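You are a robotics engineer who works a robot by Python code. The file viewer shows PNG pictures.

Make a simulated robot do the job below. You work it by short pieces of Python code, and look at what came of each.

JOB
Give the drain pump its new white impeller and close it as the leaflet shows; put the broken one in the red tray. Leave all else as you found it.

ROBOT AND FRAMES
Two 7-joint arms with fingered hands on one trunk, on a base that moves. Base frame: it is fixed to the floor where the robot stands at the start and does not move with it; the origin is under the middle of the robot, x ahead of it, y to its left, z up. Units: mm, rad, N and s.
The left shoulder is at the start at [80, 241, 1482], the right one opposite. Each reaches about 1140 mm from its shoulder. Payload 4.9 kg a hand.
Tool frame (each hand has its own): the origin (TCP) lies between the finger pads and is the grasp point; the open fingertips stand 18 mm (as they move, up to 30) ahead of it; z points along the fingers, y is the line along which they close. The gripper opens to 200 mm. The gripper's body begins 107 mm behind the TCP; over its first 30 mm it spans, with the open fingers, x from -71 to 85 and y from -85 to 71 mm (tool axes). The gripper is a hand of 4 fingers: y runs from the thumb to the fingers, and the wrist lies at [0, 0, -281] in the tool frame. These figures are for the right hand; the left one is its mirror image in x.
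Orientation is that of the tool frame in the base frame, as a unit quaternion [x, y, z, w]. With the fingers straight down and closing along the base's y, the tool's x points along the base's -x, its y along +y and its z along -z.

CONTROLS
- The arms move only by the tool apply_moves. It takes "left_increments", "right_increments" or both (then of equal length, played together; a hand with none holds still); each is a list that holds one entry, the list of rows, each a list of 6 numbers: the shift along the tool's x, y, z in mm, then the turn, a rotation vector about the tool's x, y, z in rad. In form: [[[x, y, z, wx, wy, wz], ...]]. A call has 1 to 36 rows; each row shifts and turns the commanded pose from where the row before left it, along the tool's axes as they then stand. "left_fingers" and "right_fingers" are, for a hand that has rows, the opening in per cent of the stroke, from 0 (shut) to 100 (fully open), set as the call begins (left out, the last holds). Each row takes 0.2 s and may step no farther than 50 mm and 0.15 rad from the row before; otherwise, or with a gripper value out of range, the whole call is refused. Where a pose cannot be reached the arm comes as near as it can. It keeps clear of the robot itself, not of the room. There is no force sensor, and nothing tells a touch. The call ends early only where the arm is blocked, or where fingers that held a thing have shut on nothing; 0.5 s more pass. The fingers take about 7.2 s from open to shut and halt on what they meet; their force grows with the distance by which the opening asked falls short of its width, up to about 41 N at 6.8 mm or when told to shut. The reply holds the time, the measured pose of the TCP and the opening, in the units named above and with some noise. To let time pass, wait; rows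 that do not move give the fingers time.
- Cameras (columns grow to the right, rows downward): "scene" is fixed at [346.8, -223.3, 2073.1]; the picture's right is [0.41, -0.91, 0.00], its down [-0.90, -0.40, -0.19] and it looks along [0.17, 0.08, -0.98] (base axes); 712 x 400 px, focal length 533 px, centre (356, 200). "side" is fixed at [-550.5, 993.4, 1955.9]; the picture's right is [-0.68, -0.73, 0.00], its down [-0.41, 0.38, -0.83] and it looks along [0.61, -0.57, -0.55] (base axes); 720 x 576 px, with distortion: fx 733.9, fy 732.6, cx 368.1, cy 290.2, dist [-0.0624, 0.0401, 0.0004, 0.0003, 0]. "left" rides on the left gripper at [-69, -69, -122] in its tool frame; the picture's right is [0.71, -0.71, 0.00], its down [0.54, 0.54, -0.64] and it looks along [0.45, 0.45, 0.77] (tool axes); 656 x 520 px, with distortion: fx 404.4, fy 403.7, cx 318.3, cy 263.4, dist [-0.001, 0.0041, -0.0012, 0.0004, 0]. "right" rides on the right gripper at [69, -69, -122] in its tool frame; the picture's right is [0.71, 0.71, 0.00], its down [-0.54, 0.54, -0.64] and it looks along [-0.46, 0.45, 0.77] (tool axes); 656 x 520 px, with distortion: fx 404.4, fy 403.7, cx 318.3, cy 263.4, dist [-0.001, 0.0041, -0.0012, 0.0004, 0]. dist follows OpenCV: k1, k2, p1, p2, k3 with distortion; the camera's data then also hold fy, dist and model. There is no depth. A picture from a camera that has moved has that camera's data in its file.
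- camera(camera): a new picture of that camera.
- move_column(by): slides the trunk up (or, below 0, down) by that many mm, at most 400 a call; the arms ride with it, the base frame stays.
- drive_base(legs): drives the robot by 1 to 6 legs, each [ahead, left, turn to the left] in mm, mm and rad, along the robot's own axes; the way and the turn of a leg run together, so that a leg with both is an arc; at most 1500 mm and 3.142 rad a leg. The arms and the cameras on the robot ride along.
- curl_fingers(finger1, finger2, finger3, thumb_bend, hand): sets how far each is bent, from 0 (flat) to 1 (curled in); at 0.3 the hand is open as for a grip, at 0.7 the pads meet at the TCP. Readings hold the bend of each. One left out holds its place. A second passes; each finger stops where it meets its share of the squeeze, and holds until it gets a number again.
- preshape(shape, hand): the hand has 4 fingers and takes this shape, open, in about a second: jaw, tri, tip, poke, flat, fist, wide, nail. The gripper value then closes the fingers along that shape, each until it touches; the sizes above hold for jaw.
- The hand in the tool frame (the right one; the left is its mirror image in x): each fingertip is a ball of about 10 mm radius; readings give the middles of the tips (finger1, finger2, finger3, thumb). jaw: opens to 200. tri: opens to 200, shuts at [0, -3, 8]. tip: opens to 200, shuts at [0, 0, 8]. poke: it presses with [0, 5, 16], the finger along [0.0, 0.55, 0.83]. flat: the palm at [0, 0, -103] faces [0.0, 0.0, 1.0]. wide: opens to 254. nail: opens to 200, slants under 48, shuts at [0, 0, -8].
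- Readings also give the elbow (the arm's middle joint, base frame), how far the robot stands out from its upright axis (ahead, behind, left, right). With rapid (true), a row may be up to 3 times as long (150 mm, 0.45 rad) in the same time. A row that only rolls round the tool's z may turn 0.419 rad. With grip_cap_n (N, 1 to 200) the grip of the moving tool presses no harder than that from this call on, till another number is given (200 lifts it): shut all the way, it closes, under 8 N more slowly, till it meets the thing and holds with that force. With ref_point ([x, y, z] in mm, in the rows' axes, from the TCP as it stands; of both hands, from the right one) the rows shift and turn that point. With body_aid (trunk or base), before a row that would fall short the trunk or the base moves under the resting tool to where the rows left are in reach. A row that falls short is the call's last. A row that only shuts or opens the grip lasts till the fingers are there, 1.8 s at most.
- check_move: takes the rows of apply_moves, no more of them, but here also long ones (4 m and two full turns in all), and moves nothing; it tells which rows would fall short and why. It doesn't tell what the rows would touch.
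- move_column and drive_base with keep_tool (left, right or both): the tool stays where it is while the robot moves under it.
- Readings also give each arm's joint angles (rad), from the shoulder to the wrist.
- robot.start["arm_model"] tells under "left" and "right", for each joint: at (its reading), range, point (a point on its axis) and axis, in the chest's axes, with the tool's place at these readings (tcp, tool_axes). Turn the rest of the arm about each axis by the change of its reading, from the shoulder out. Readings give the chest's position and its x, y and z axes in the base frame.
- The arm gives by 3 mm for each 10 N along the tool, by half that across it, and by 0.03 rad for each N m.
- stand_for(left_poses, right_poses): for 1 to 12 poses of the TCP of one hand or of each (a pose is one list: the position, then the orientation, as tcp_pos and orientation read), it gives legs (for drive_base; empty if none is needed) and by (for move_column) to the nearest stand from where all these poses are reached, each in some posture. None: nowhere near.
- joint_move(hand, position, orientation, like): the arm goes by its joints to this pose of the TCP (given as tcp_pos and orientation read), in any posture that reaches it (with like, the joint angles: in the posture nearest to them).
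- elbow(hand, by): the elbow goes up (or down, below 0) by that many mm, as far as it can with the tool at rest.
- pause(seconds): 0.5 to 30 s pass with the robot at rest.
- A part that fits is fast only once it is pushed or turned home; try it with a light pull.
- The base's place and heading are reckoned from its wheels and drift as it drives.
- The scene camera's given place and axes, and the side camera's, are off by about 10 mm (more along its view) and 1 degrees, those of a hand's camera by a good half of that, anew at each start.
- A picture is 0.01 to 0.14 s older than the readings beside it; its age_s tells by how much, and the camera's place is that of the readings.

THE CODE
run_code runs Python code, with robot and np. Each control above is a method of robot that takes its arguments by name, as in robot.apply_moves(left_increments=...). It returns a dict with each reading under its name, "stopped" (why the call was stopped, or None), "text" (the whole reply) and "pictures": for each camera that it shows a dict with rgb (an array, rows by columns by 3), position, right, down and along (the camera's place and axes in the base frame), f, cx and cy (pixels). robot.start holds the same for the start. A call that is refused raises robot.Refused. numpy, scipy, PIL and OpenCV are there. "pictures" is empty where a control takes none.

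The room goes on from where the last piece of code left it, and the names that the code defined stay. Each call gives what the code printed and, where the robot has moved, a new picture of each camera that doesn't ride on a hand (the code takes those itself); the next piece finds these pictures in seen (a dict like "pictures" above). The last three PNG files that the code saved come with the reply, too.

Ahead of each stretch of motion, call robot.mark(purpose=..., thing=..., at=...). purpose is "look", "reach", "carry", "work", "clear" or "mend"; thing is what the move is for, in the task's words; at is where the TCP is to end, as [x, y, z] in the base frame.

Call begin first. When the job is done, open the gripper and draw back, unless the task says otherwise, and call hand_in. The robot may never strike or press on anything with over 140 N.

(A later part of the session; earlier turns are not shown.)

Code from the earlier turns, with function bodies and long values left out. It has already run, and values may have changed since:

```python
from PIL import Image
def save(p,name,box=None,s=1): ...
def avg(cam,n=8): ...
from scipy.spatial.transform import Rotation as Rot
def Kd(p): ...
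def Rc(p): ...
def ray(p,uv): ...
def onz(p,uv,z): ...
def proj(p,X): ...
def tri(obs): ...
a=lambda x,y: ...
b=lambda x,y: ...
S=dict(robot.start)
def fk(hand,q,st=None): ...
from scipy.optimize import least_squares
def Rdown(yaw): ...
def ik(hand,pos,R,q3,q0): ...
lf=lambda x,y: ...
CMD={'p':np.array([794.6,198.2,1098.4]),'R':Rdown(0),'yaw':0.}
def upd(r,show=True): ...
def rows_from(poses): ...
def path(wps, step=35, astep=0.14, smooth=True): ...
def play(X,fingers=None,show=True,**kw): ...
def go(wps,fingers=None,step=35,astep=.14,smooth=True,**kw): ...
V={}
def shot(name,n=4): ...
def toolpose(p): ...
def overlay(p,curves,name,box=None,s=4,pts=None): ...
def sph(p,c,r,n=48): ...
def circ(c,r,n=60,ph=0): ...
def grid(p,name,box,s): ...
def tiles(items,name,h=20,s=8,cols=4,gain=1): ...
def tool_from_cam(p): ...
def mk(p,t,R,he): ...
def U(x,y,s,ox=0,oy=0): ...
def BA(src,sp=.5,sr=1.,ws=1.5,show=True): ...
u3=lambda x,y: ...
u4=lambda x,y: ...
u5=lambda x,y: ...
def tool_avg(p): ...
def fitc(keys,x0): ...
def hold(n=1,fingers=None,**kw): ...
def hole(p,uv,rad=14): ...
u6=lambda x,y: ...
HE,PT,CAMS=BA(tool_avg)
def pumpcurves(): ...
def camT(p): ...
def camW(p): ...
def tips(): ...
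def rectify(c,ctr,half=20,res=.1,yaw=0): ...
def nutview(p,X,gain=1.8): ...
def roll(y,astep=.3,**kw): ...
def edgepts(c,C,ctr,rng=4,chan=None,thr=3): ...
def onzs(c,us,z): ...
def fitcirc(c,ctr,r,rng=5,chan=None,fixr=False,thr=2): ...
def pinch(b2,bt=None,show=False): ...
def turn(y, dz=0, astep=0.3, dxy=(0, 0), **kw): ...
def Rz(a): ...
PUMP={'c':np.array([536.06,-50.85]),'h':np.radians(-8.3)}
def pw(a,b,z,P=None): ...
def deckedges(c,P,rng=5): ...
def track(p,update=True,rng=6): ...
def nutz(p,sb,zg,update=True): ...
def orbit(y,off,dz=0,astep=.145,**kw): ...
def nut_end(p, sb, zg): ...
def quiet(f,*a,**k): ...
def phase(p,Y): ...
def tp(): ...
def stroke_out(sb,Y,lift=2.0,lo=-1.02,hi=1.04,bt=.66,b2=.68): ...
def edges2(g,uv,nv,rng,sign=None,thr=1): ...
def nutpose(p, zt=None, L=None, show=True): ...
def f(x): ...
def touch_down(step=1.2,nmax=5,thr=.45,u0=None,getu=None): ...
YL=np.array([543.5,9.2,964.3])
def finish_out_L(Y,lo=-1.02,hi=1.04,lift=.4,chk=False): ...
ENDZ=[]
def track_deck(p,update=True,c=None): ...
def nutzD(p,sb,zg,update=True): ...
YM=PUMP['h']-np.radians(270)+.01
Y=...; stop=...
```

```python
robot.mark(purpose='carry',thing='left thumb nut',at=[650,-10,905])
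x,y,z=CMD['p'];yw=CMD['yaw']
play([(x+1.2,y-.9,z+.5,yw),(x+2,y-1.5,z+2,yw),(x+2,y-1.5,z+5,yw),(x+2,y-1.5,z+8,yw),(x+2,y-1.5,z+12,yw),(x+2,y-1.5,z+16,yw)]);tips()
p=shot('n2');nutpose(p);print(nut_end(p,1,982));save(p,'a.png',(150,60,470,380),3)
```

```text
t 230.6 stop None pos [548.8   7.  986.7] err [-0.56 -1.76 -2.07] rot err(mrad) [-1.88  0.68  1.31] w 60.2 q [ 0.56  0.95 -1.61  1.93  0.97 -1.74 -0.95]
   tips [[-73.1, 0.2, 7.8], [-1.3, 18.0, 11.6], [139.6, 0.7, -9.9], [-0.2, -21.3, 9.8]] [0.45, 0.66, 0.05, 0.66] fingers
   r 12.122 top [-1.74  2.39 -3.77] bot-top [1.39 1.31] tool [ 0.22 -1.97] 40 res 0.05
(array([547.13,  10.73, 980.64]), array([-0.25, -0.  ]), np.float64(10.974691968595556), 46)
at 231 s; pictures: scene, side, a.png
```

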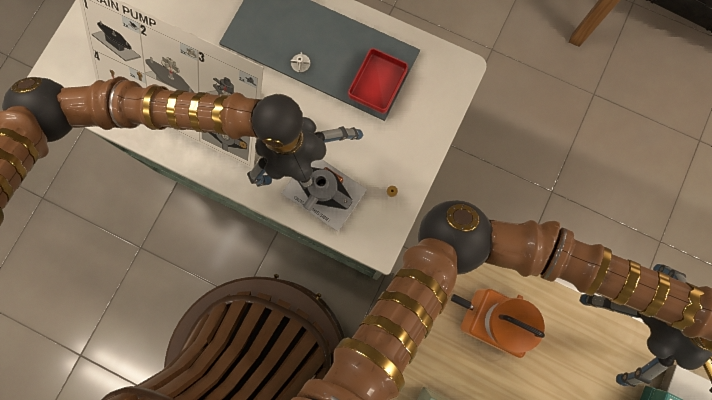

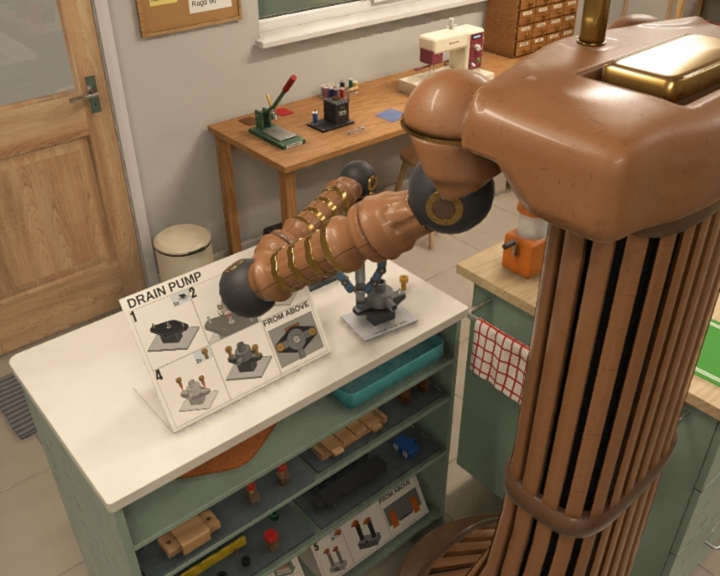

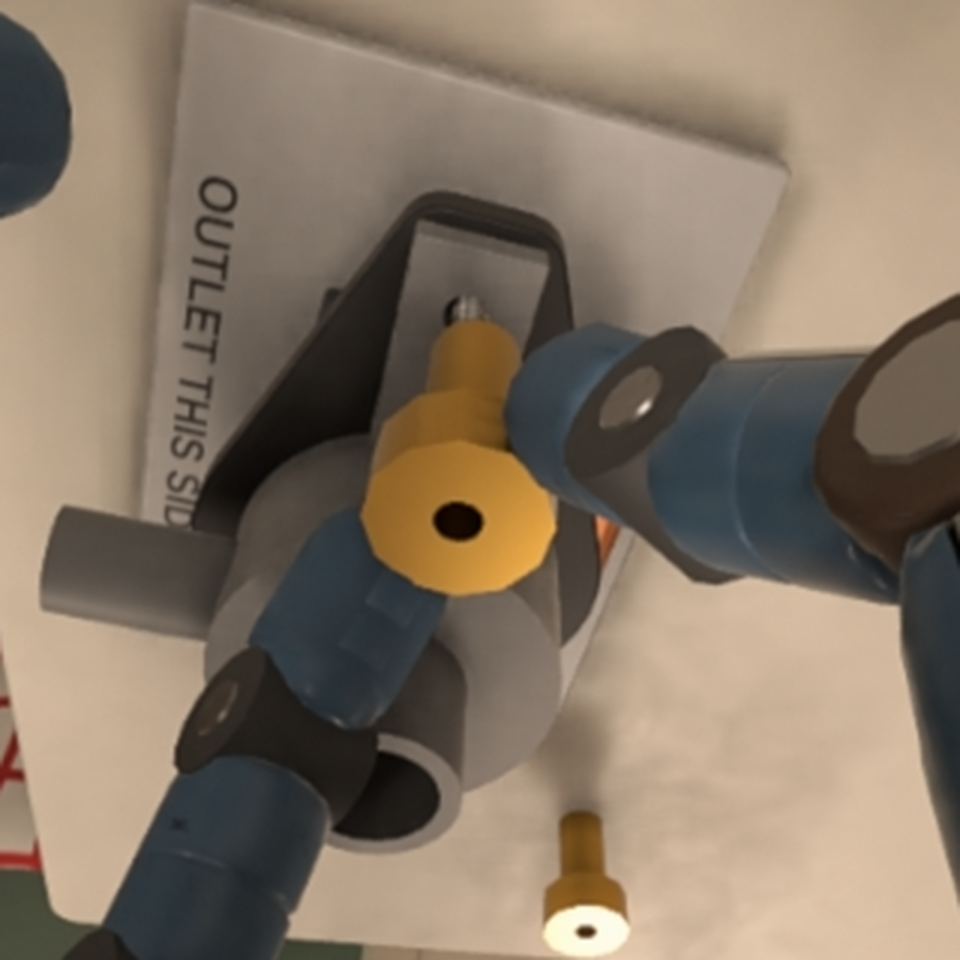

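```python
CMD['tilt']=np.zeros(2)
def Rt(yaw,tilt): return Rdown(yaw)@Rot.from_rotvec([tilt[0],tilt[1],0]).as_matrix()
def play(X,fingers=None,show=True,tilt=None,tspan=(0,1),**kw):
    r=None;t0=CMD['tilt'].copy();t1=t0 if tilt is None else np.array(tilt,float);n=len(X)
    T=[t0+(t1-t0)*np.clip(((i+1)/n-tspan[0])/(tspan[1]-tspan[0]),0,1) for i in range(n)]
    for i in range(0,n,36):
        ch=X[i:i+36];poses=[(np.array(x[:3],float),Rt(x[3],t)) for x,t in zip(ch,T[i:i+36])]
        args=dict(left_increments=[rows_from(poses)],**kw)
        if fingers is not None and i==0: args['left_fingers']=fingers
        r=robot.apply_moves(**args)
        CMD['p'],CMD['R']=poses[-1];CMD['yaw']=float(ch[-1][3]);CMD['tilt']=T[i+len(ch)-1];upd(r,show)
        if r.get('stopped'): print(r['text']);break
    return r
x,y,z=CMD['p'];yw=CMD['yaw']
robot.mark(purpose='carry',thing='left thumb nut',at=[650,-15,906])
X=np.vstack([path([(x,y,z+6,yw),(590,5,993,yw),(648,-14,975,yw),(650,-15,925,yw)],step=16),[[650,-15,917,yw],[650,-15,912,yw],[650,-15,909,yw]]])
play(X,tilt=(-.043,-.004),tspan=(.1,.7));tips();p=shot('tmp',2);nutpose(p);print(hole(p,(305,240)),hole(V['n2'],(305,240)))
print(touch_down(u0=hole(V['n2'],(305,240))));nutpose(V['tmp']);save(V['tmp'],'a.png',None,1.5)
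```

```text
t 233.8 stop None pos [651.  -14.8 906.9] err [ 1.   0.2 -2.1] rot err(mrad) [ 2.71 -1.49  1.29] w 60.2 q [ 0.4   0.95 -1.53  1.49  0.98 -1.54 -1.18]
   tips [[-73.1, 0.2, 7.8], [-1.3, 18.0, 11.6], [139.6, 0.7, -9.9], [-0.2, -21.3, 9.8]] [0.45, 0.66, 0.05, 0.66] fingers
   r 12.217 top [-1.84  3.   -2.83] bot-top [0.31 0.11] tool [ 0.31 -1.94] 40 res 0.05
[302.17 233.35] [302.19 233.32]
t 234.5 stop None pos [650.2 -14.7 907.2] err [ 0.2  0.3 -0.6] rot err(mrad) [ 2.67 -1.47  0.6 ] w 60.2 q [ 0.4   0.94 -1.54  1.49  0.98 -1.54 -1.18]
   shift [-0.02  0.03] [ -1.3  18.   11.6  -0.2 -21.3   9.8] [649.34 -14.94 907.91]
t 234.8 stop None pos [649.6 -15.9 904.6] err [-0.4 -0.9 -2. ] rot err(mrad) [ 0.79 -0.78  0.62] w 60.2 q [ 0.4   0.94 -1.54  1.49  0.98 -1.54 -1.18]
   shift [-0.02  0.03] [ -1.3  18.   11.6  -0.2 -21.3   9.8] [650.6  -16.43 905.47]
t 235.5 stop None pos [649.7 -14.8 903.6] err [-0.3  0.2 -1.8] rot err(mrad) [ 0.79 -0.78  0.62] w 60.2 q [ 0.4   0.94 -1.54  1.49  0.98 -1.54 -1.19]
   shift [-0.15  0.07] [ -1.3  18.   11.6  -0.2 -21.3   9.8] [648.85 -15.46 904.99]
t 236.0 stop None pos [649.7 -14.6 903.2] err [-0.3  0.4 -1. ] rot err(mrad) [ 0.79 -0.78  0.62] w 60.2 q [ 0.4   0.94 -1.54  1.49  0.98 -1.53 -1.19]
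   shift [-0.24  0.75] [ -1.3  18.   11.6  -0.4 -20.    8.5] [648.86 -15.3  904.63]
True
   r 12.293 top [-1.89  3.23 -2.07] bot-top [ 0.57 -0.43] tool [ 0.86 -1.73] 40 res 0.05
at 236 s; pictures: scene, side, a.png
```

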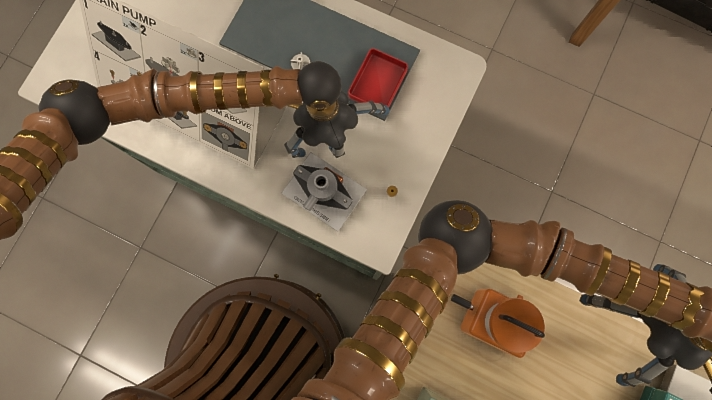

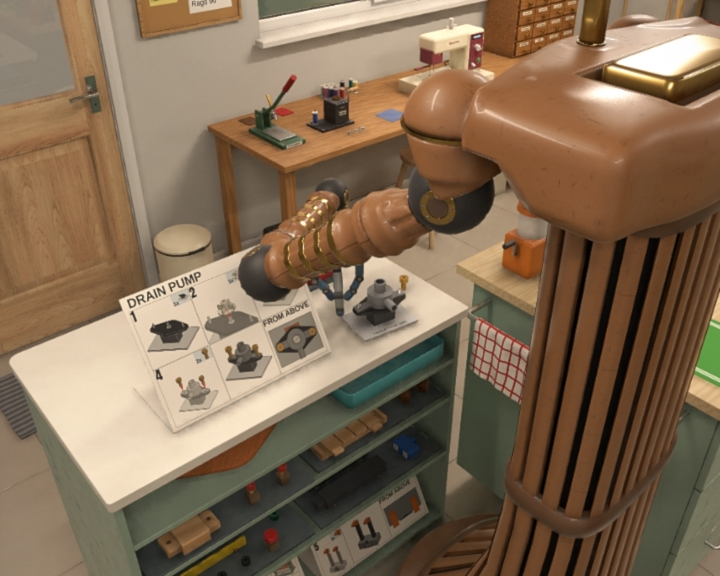

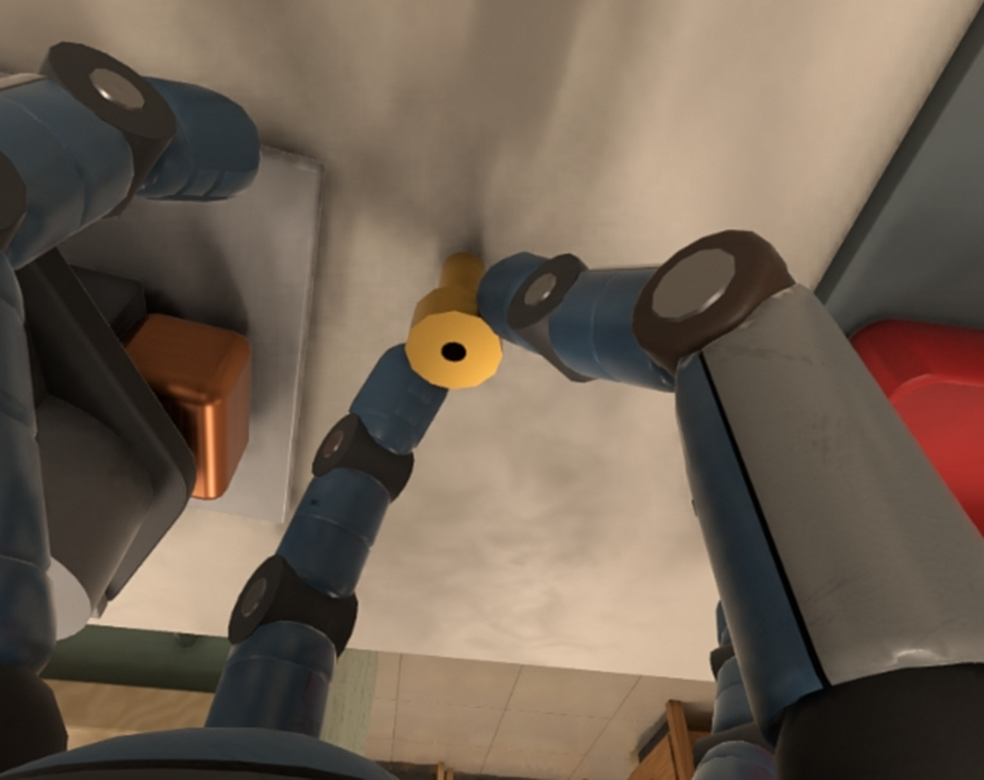

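```python
robot.mark(purpose='clear',thing='left thumb nut',at=[645,-15,960])
NUT2={'cmd':CMD['p'].copy(),'yaw':CMD['yaw']}
pinch(.63,.625);p=shot('n2down',2);top,bot=nutpose(p);NUT2['top']=top+tool_avg(p)[0];print(NUT2)
YM=PUMP['h']-np.radians(270)
if np.linalg.norm((bot-top)[:2])<1:
    robot.mark(purpose='reach',thing='pump cover',at=[537,-48,977])
    go([(650,-15,935,CMD['yaw']),(635,-25,1000,-4.0)],step=22,tilt=(0,0),tspan=(.4,1))
    go([(590,-42,1015,-4.5),(*PUMP['c'],1015,YM)],step=12,astep=.1,fingers=22,grip_cap_n=12);tips()
    p=shot('c0',3);save(p,'a.png',None,2)
```

```text
tips [[-73.1, 0.2, 7.8], [0.5, 27.0, 8.9], [139.6, 0.7, -9.9], [0.3, -30.3, 8.1]] [0.45, 0.63, 0.05, 0.61] fingers
   r 12.318 top [-0.75  3.71 -1.83] bot-top [ 0.11 -0.11] tool [ 0.33 -1.63] 40 res 0.04
{'cmd': array([650. , -15. , 904.2]), 'yaw': -3.8407816618369512, 'top': array([649.3 , -11.02, 900.94])}
t 238.8 stop None pos [633.8 -25.8 997.7] err [-1.2 -0.8 -2.3] rot err(mrad) [-0.15  4.47  2.67] w 63.3 q [ 0.39  1.04 -1.5   1.66  1.05 -1.67 -1.2 ]
t 241.5 stop None pos [ 535.5  -48.9 1013.9] err [-0.86 -0.81 -1.1 ] rot err(mrad) [ 1.8   4.09 -1.71] w 45.8 q [ 0.41  1.12 -1.66  1.91  1.12 -1.64 -1.82]
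   tips [[-145.8, -0.1, -13.1], [0.6, 32.0, 8.4], [146.1, 0.7, -12.1], [0.9, -32.3, 8.3]] [0.0, 0.61, 0.0, 0.61] tip
at 241 s; pictures: scene, side, a.png
```

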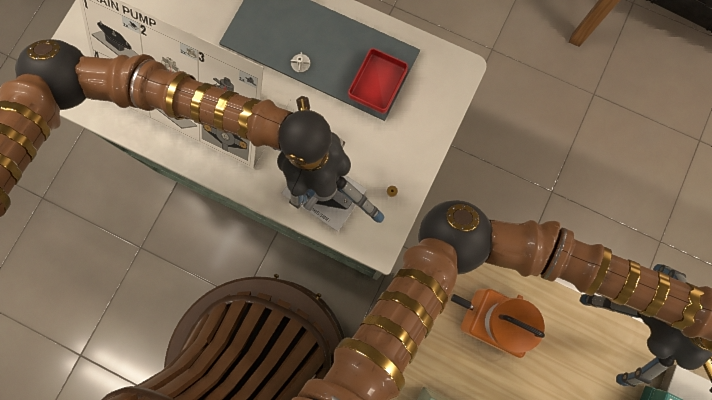

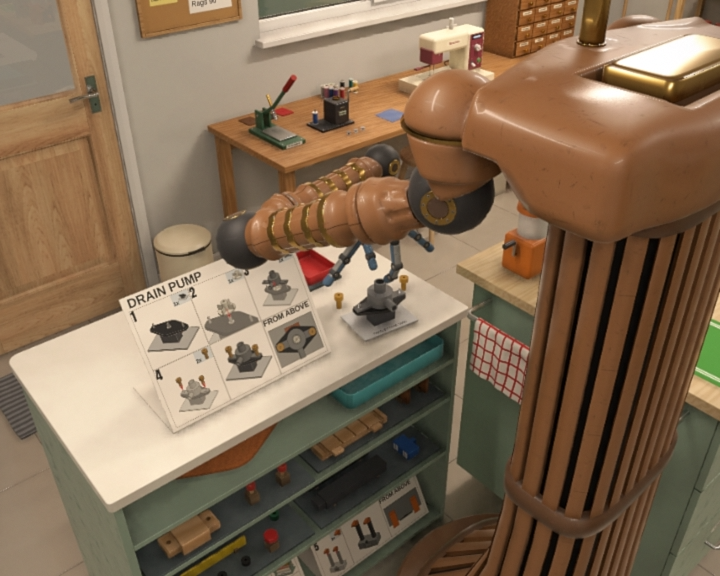

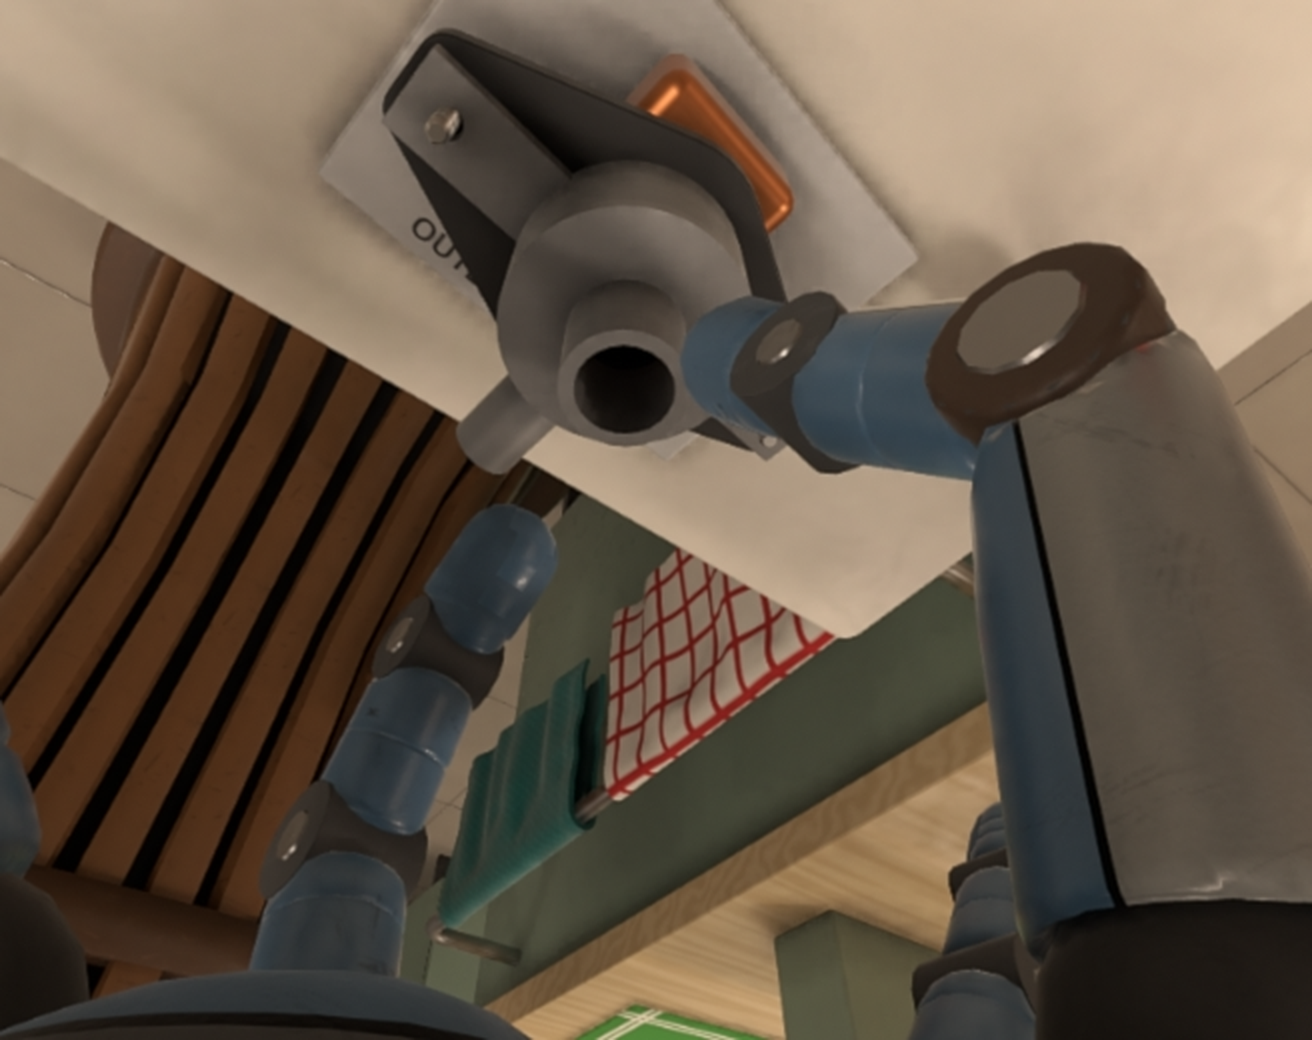

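```python
def relinlet(p,ctr0=None,z=978,rng=8):
    c=camW(p);ctr,r,n=fitcirc(c,np.r_[PUMP['c'] if ctr0 is None else ctr0[:2],z],11.2,rng,1);t,R=c['T'];print('   inlet',ctr,'r %.2f'%r,n,'rel',ctr-t,'tool',R.T@(ctr-t));return ctr,ctr-t
track(V['c0']);ctr,d=relinlet(V['c0'])
tg=.5*(CMD['p'][:2]+d[:2])+.5*ctr[:2]
go([(*tg,977,YM)],step=11);p=shot('c1',4);track(p);ctr,d=relinlet(p);tips()
save(p,'a.png',(120,20,520,340),3)
```

```text
pump [535.45 -50.33] h -10.80 r 11.20 72 (55, np.float64(26.1), np.float64(0.2))
   inlet [535.45 -50.33 978.  ] r 11.21 72 rel [  0.87  -1.29 -36.07] tool [ 1.12 -1.22 36.06]
t 242.8 stop None pos [536.9 -49.9 975.3] err [ 0.56 -0.05 -1.7 ] rot err(mrad) [-1.28  1.54  1.11] w 45.8 q [ 0.41  1.1  -1.71  1.87  1.08 -1.59 -1.84]
   pump [536.23 -50.24] h -7.92 r 11.17 72 (23, np.float64(27.45), np.float64(0.3))
   inlet [536.23 -50.24 978.  ] r 11.16 72 rel [ 0.8  -0.03  2.02] tool [-0.11 -0.79 -2.02]
   tips [[-145.8, -0.1, -13.1], [0.6, 32.0, 8.4], [146.1, 0.7, -12.1], [0.9, -32.3, 8.3]] [0.0, 0.61, 0.0, 0.61] tip
at 243 s; pictures: scene, side, a.png
```

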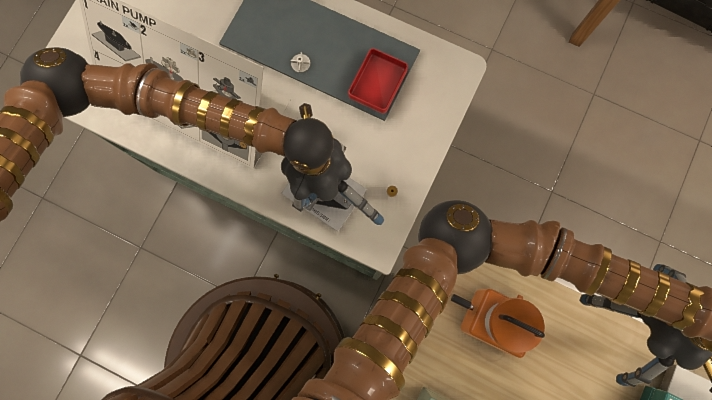

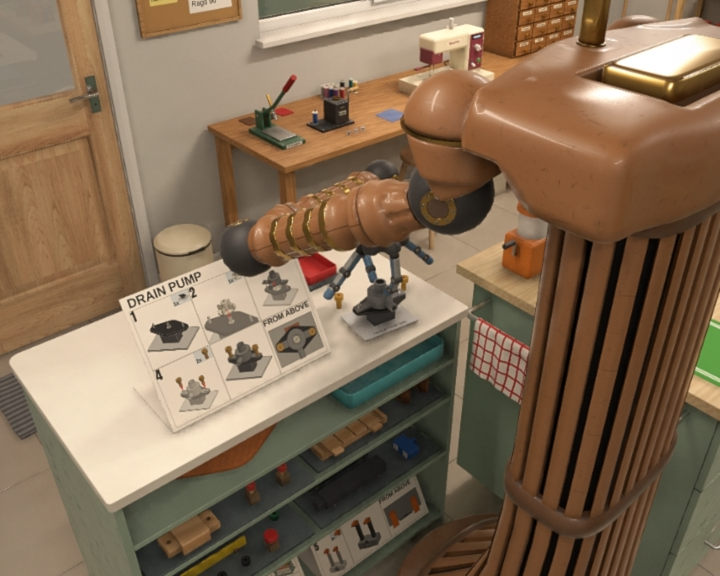

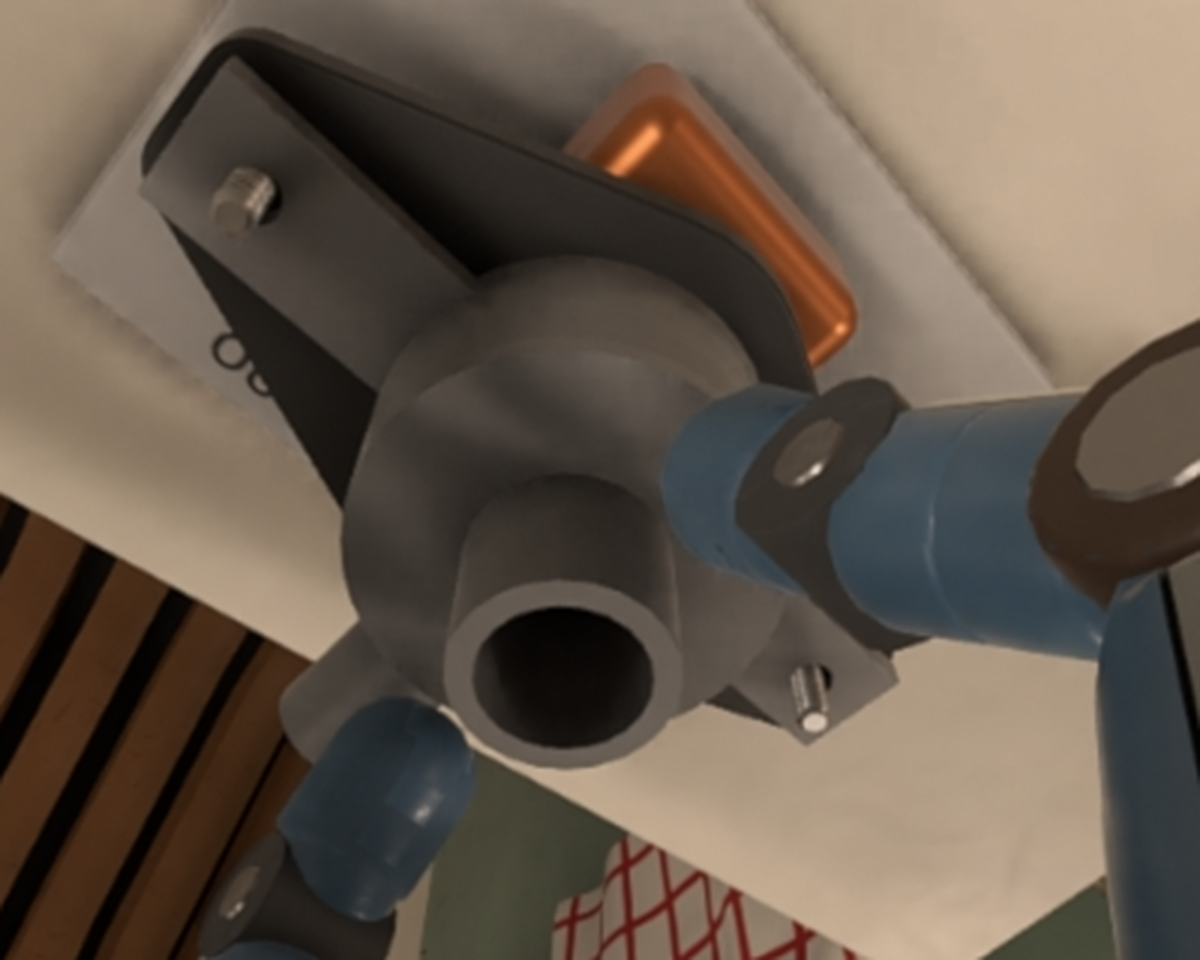

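```python
PUMP['h']=np.radians(-10.8)
hold(1,0,grip_cap_n=12);tips();p=shot('c2',4);relinlet(p);save(p,'a.png',(120,20,520,340),3)
robot.mark(purpose='carry',thing='pump cover',at=[690,-125,920])
x,y,z=CMD['p'];go([(x,y,z+16,YM)],step=4);tips();p=shot('c3',4);relinlet(p,z=994);save(p,'b.png',(120,20,520,340),3)
```

```text
t 244.5 stop None pos [535.7 -50.1 975.3] err [-0.64 -0.25 -1.7 ] rot err(mrad) [-1.28  1.54  1.11] w 28.8 q [ 0.41  1.09 -1.71  1.86  1.07 -1.59 -1.84]
   tips [[-134.4, 0.1, -2.6], [-0.4, 21.8, 6.9], [134.8, 0.1, -3.4], [0.3, -22.1, 7.0]] [0.13, 0.66, 0.13, 0.64] tip
   inlet [535.18 -49.85 978.  ] r 11.29 72 rel [-0.61  0.24  2.54] tool [-0.12  0.65 -2.53]
t 246.0 stop None pos [537.4 -49.7 989.8] err [ 1.06  0.15 -3.2 ] rot err(mrad) [-1.28  1.54  1.11] w 27.7 q [ 0.41  1.11 -1.69  1.88  1.1  -1.61 -1.84]
   tips [[-116.3, -0.5, 5.7], [-0.2, 23.0, 7.0], [116.1, 0.4, 5.9], [0.1, -21.4, 7.4]] [0.26, 0.65, 0.26, 0.65] tip
   inlet [537.34 -49.05 994.  ] r 11.18 72 rel [-0.26  0.75  3.16] tool [-0.69  0.4  -3.16]
at 246 s; pictures: scene, side, a.png, b.png
```

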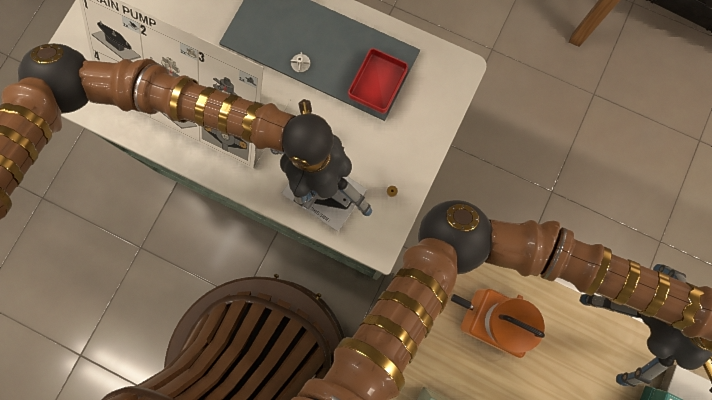

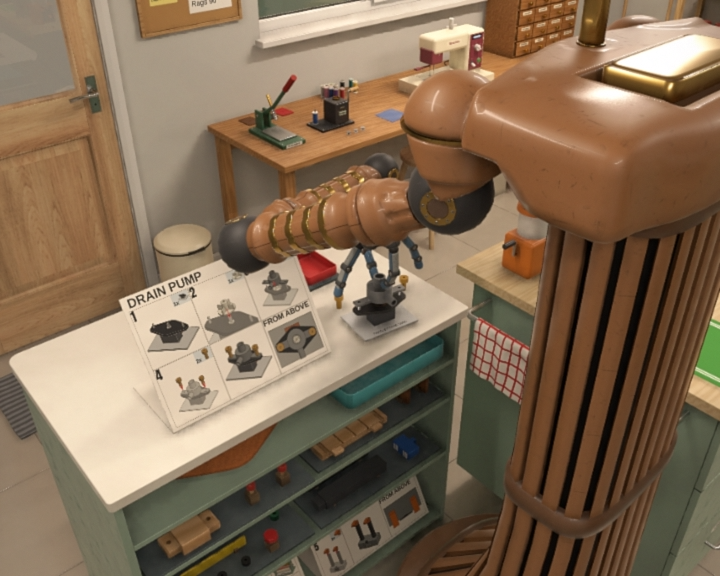

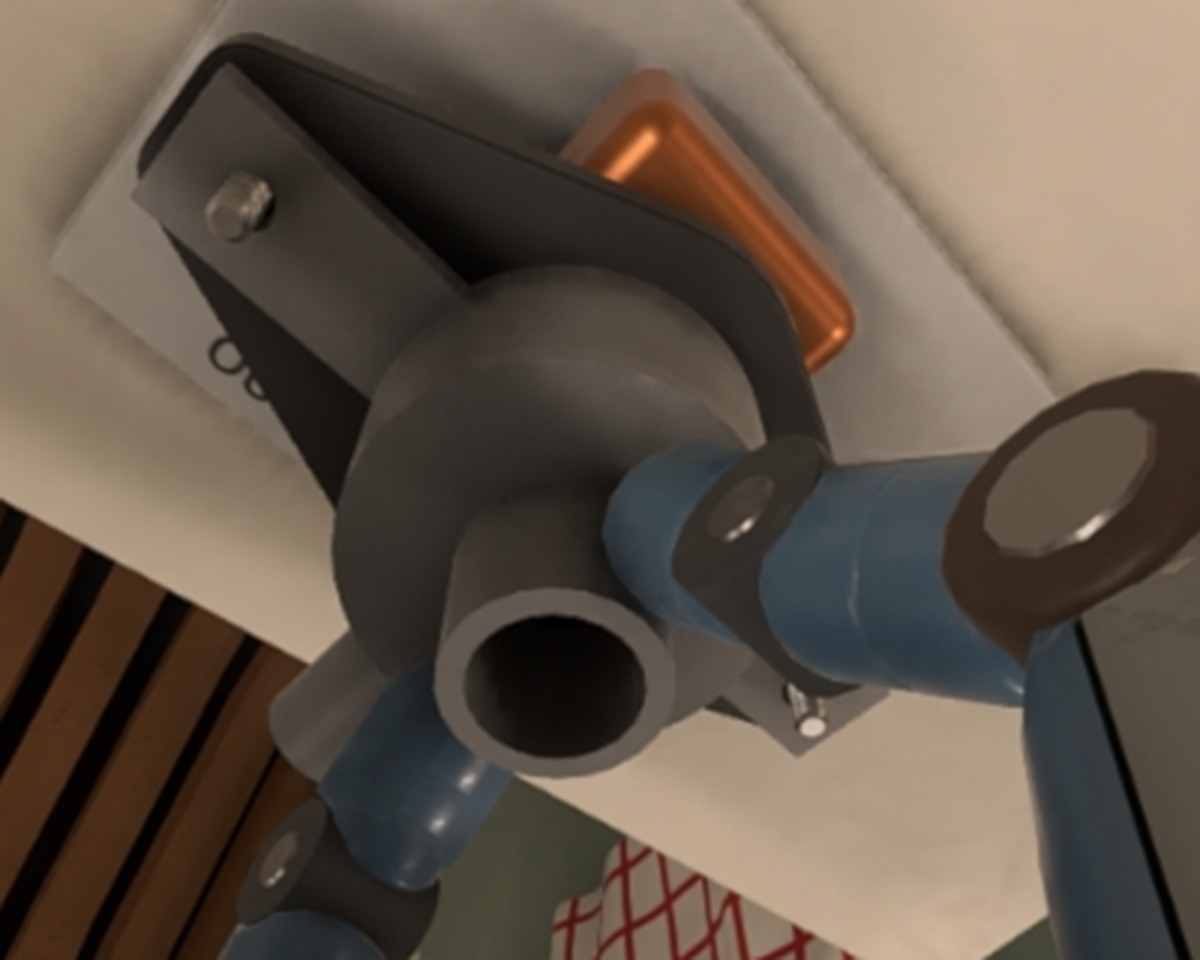

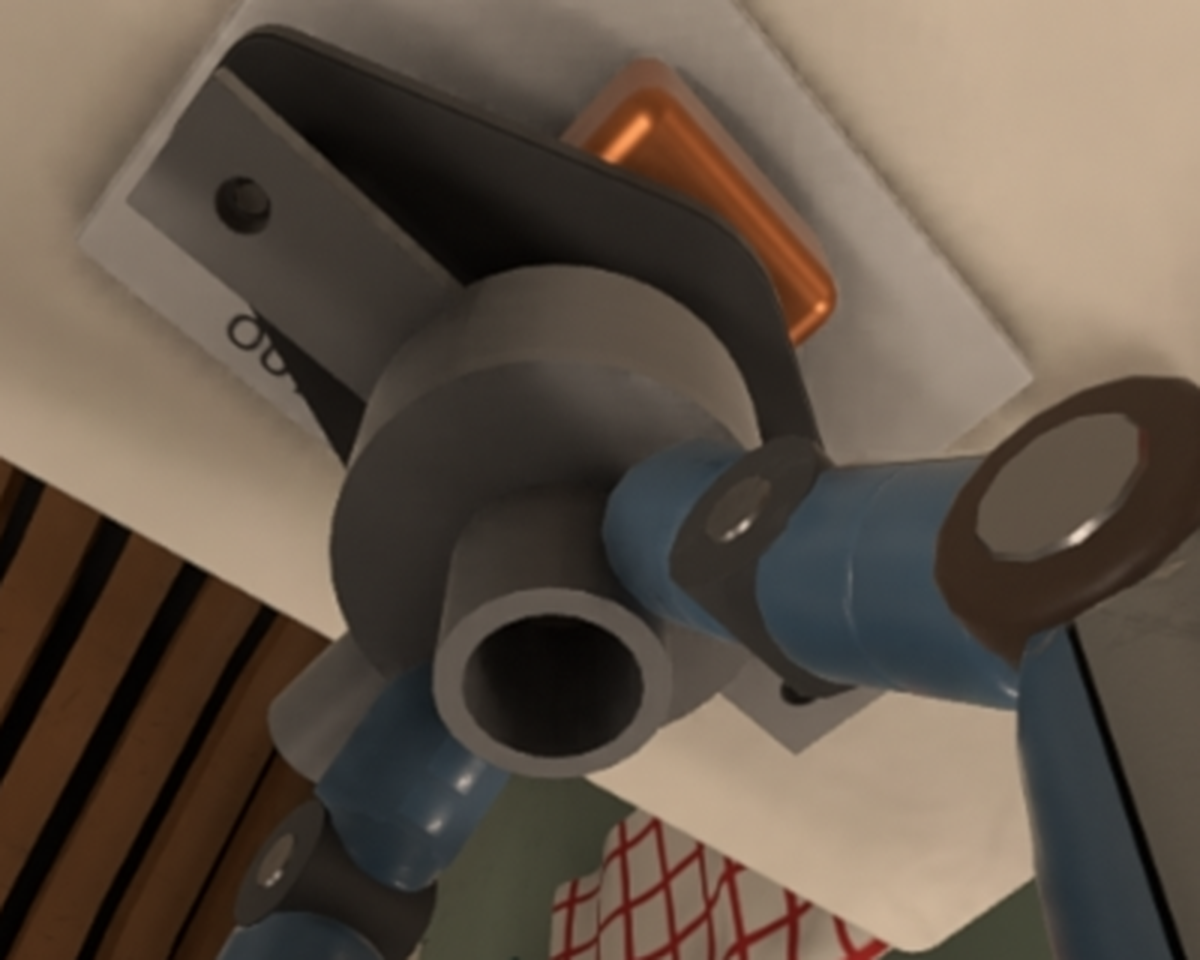

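```python
x,y,z=CMD['p']
X=np.vstack([path([(x,y,1015,YM)],step=9,smooth=False)])
keep=CMD['p'].copy();CMD['p']=X[-1][:3].copy()
X=np.vstack([X,path([(x,y,1032,YM),(610,-85,1028,YM),(684,-122,990,YM),(690,-125,938,YM)],step=20),[[690,-125,929,YM],[690,-125,924,YM],[690,-125,921,YM]]]);CMD['p']=keep
play(X);tips();p=shot('tmp',2)
def inlet_uv(p):
    c=camT(p);c=mk(p,np.zeros(3),Rdown(0),HE);ctr,r,n=fitcirc(c,[0,0,2.5],11.2,8,1);return proj(c,ctr)[0]
print(inlet_uv(V['c3']),inlet_uv(p))
print(touch_down(1.3,4,.4,inlet_uv(V['c3']),inlet_uv));save(V['tmp'],'a.png',None,1.5)
```

```text
t 250.5 stop None pos [ 692.1 -124.1  919.6] err [ 2.1  0.9 -1.4] rot err(mrad) [-1.28  1.54  1.11] w 27.7 q [ 0.08  1.12 -1.57  1.19  1.15 -1.41 -2.18]
   tips [[-118.2, -0.1, 5.7], [0.4, 23.6, 7.8], [118.4, -1.2, 5.1], [0.0, -22.9, 7.8]] [0.25, 0.65, 0.24, 0.64] tip
[303.84 249.36] [303.66 248.85]
t 251.2 stop None pos [ 689.7 -124.7  916.8] err [-0.3  0.3 -2.9] rot err(mrad) [-1.28  1.54  1.11] w 27.7 q [ 0.08  1.11 -1.57  1.19  1.14 -1.41 -2.18]
   shift [-0.04 -0.43] [  0.4  23.6   7.8   0.  -22.9   7.8] [ 689.46 -125.3   916.69]
True
at 251 s; pictures: scene, side, a.png
```

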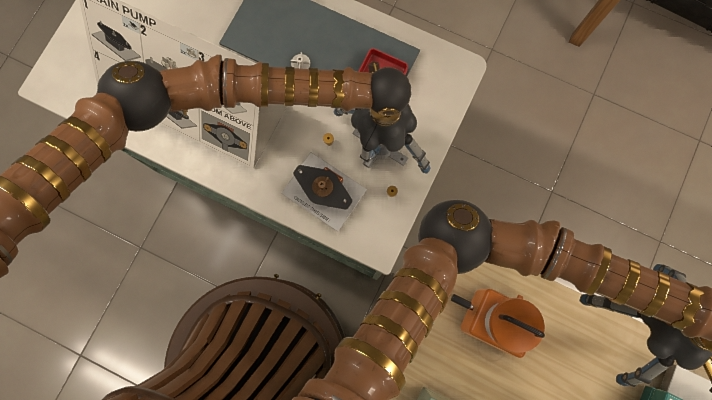

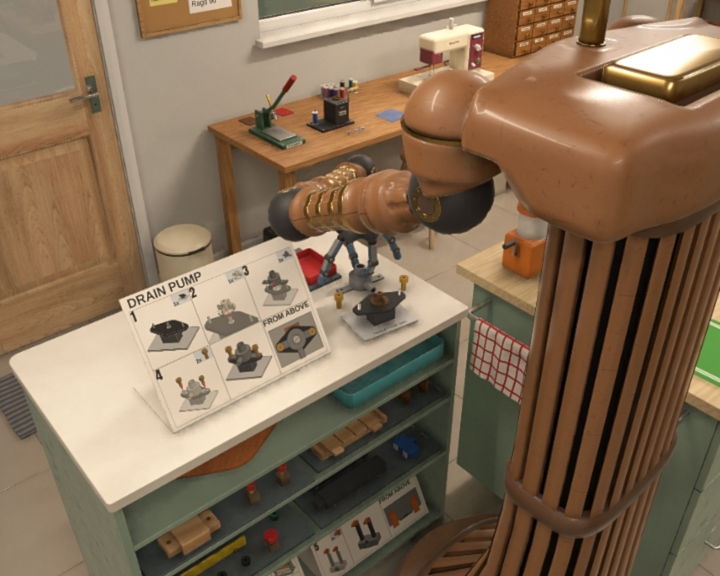

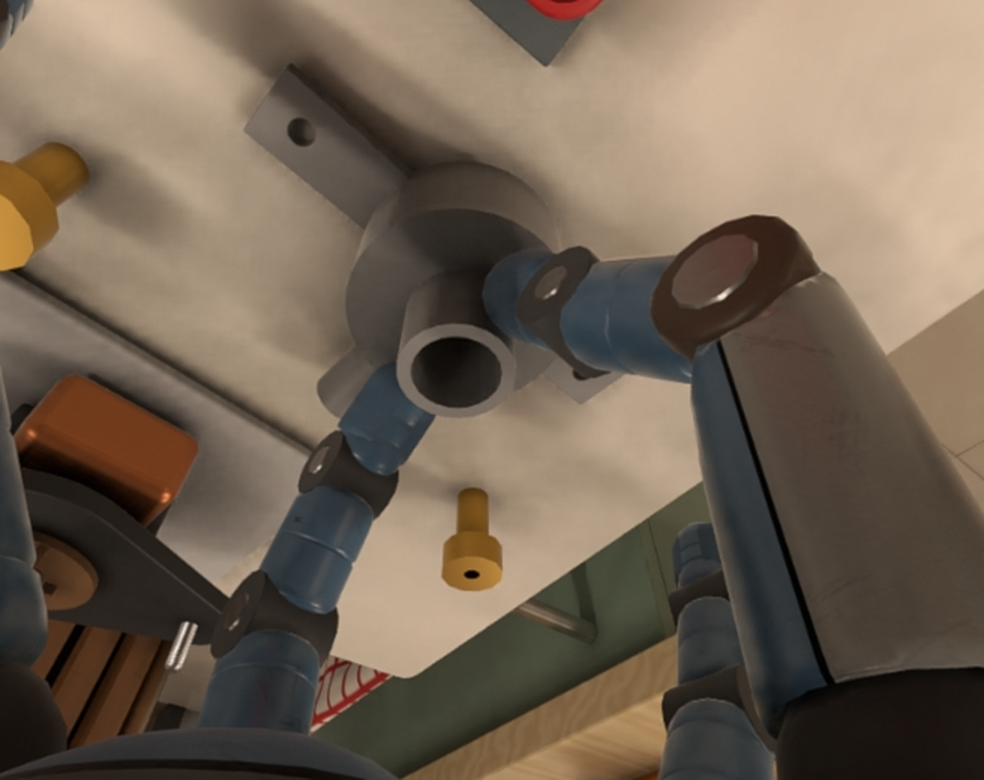

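```python
robot.mark(purpose='clear',thing='pump cover',at=[690,-125,960])
COV={'cmd':CMD['p'].copy(),'yaw':CMD['yaw']}
hold(1,21);tips();p=shot('cdown',3);COV['ctr'],_=relinlet(p,[690,-125],919.5)
SC2=avg('scene');SI2=avg('side');save(SI2,'b.png',(330,260,430,350),10)
robot.mark(purpose='reach',thing='broken impeller',at=[536,-50,950])
go([(690,-125,955,YM),(660,-110,990,YM),(560,-62,992,YM),(536,-50,985,YM)],step=22);tips()
p=shot('i0',4);save(p,'a.png',(150,0,470,280),4)
```

```text
t 252.7 stop None pos [ 689.6 -124.6  916.7] err [-0.4  0.4 -3. ] rot err(mrad) [-1.28  1.54  1.11] w 42.5 q [ 0.08  1.11 -1.57  1.19  1.14 -1.41 -2.18]
   tips [[-145.9, -1.2, -13.5], [0.2, 30.1, 6.6], [141.0, -0.2, -9.6], [0.2, -30.1, 8.3]] [0.0, 0.62, 0.0, 0.61] tip
   inlet [ 689.13 -124.18  919.5 ] r 11.17 72 rel [-0.28  0.67  2.79] tool [-0.61  0.41 -2.79]
t 255.6 stop None pos [534.8 -51.3 984.2] err [-1.2 -1.3 -0.8] rot err(mrad) [-1.28  1.54  1.11] w 42.8 q [ 0.41  1.1  -1.69  1.88  1.08 -1.6  -1.84]
   tips [[-143.8, 0.4, -11.2], [0.2, 30.1, 6.6], [145.9, -0.4, -13.3], [0.2, -30.1, 8.3]] [0.0, 0.62, 0.0, 0.61] tip
at 256 s; pictures: scene, side, b.png, a.png
```

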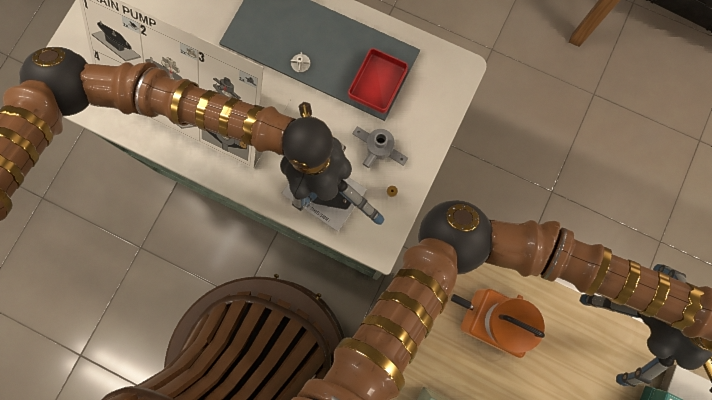

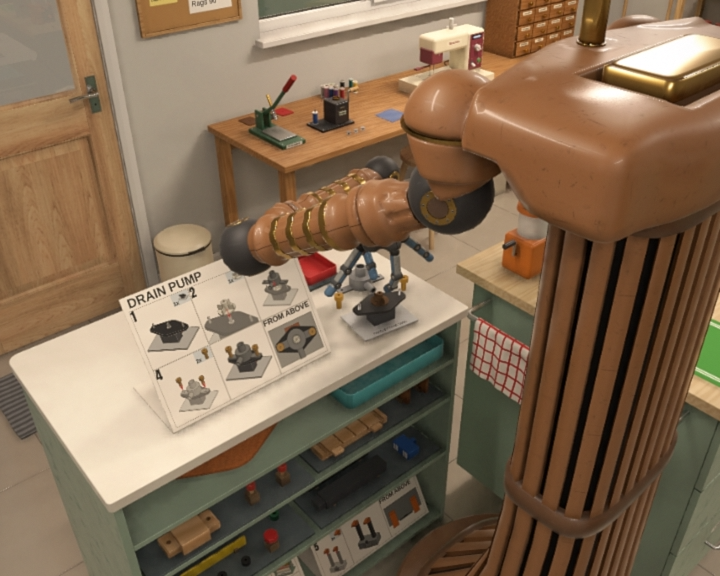

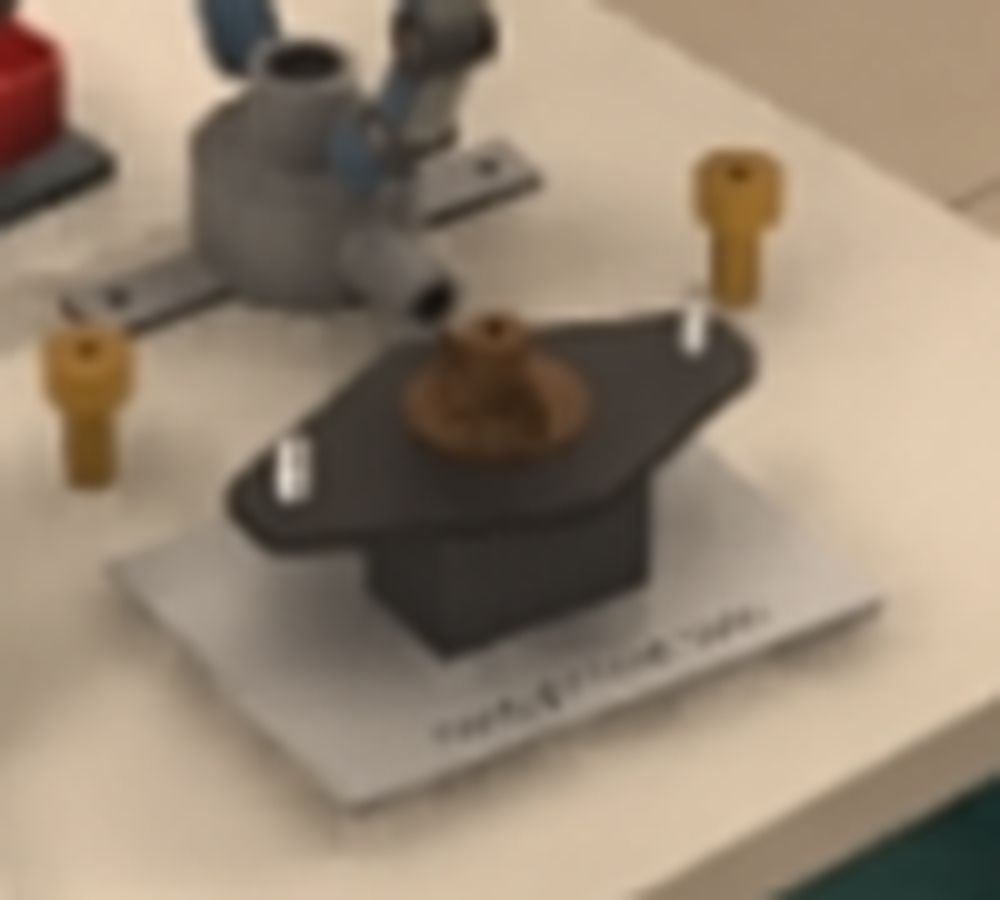

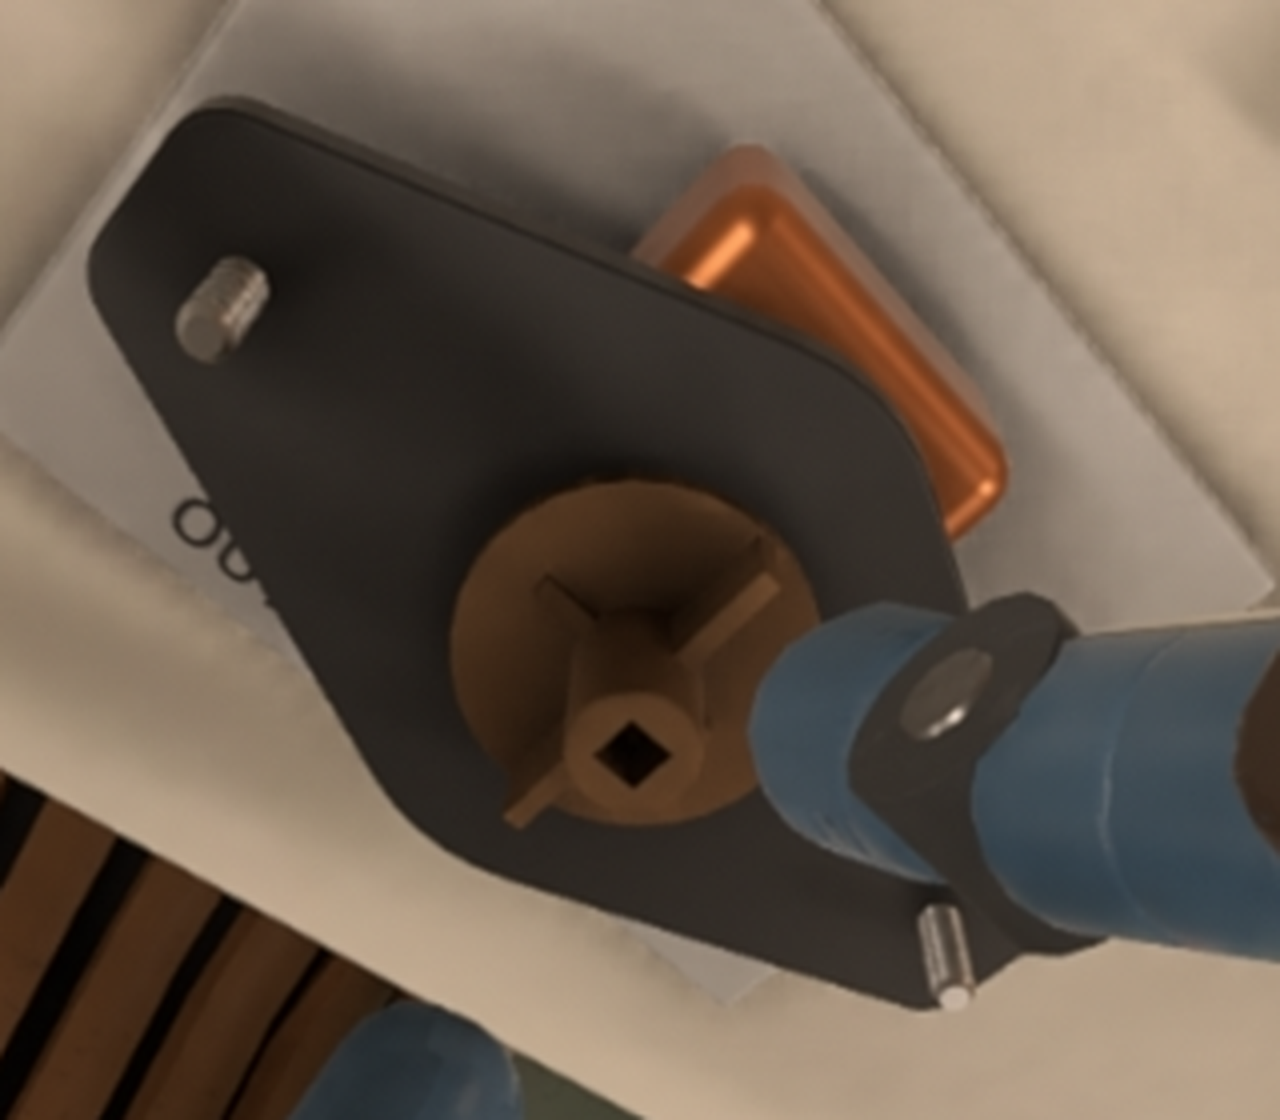

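```python
c=camW(V['i0']);ui=lambda x,y:U(x,y,4,150,0)
for z in [932,934,936]:
    A=onz(c,ui(201,337),z);B=onz(c,ui(953,997),z);print(z,np.linalg.norm(A-B),(A+B)/2,np.degrees(np.arctan2(*(A-B)[:2])))
def zof(c,u,xy):
    o,v=ray(c,u);s=((np.array(xy)-o[:2])@v[:2])/(v[:2]@v[:2]);return o+s*v
ctr=(onz(c,ui(201,337),934)+onz(c,ui(953,997),934))[:2]/2
print('hub top',zof(c,ui(632,755),ctr))
for z in [922,925,928]: print('disc',fitcirc(c,[*ctr,z],22,5,-1,thr=1.5))
ht=zof(c,ui(632,755),ctr)
print('hub r',np.linalg.norm(onz(c,ui(563,755),ht[2])-onz(c,ui(703,755),ht[2]))/2)
Q4=np.array([onz(c,ui(*u),ht[2]) for u in [(632,720),(670,755),(632,788),(595,754)]]);print('square',np.linalg.norm(Q4-np.roll(Q4,1,0),axis=1),np.degrees(np.arctan2(*(Q4-np.roll(Q4,1,0))[:,[1,0]].T)))
for z in [936,939,942]:
    A=onz(c,ui(771,581),z);B=onz(c,ui(512,823),z);print(z,np.linalg.norm(A-B),(A+B)/2,np.degrees(np.arctan2(*(A-B)[[1,0]])))
c1=camW(V['v1']);ims=[rectify(c1,[*PT['imp'][:2],z],35,.1) for z in (887,)]+[rectify(camW(V['v0']),[*PT['imp'][:2],887],35,.1)]
Image.fromarray(np.hstack(ims)).save('a.png')
```

```text
932 121.64140397128985 [534.02 -50.76 932.  ] 10.359686143527682
934 120.24134328998333 [534.94 -50.2  934.  ] 10.359686143527629
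936 118.84128260867686 [535.86 -49.64 936.  ] 10.35968614352768
hub top [535.11 -50.48 943.46]
disc (array([535.44, -50.49, 922.  ]), np.float64(23.015088972929796), 55)
disc (array([536.72, -49.7 , 925.  ]), np.float64(22.641725350004158), 55)
disc (array([538.01, -48.91, 928.  ]), np.float64(22.262119071406254), 55)
hub r 7.941955087742322
square [6.06 6.12 6.14 6.05] [ -10.4  -101.84  168.88   77.34]
936 43.570683997375724 [536.75 -49.57 936.  ] -10.043695390651052
939 42.80072931264862 [538.12 -48.74 939.  ] -10.043695390651047
942 42.03077462792152 [539.49 -47.9  942.  ] -10.043695390651044
at 256 s; pictures: a.png
```

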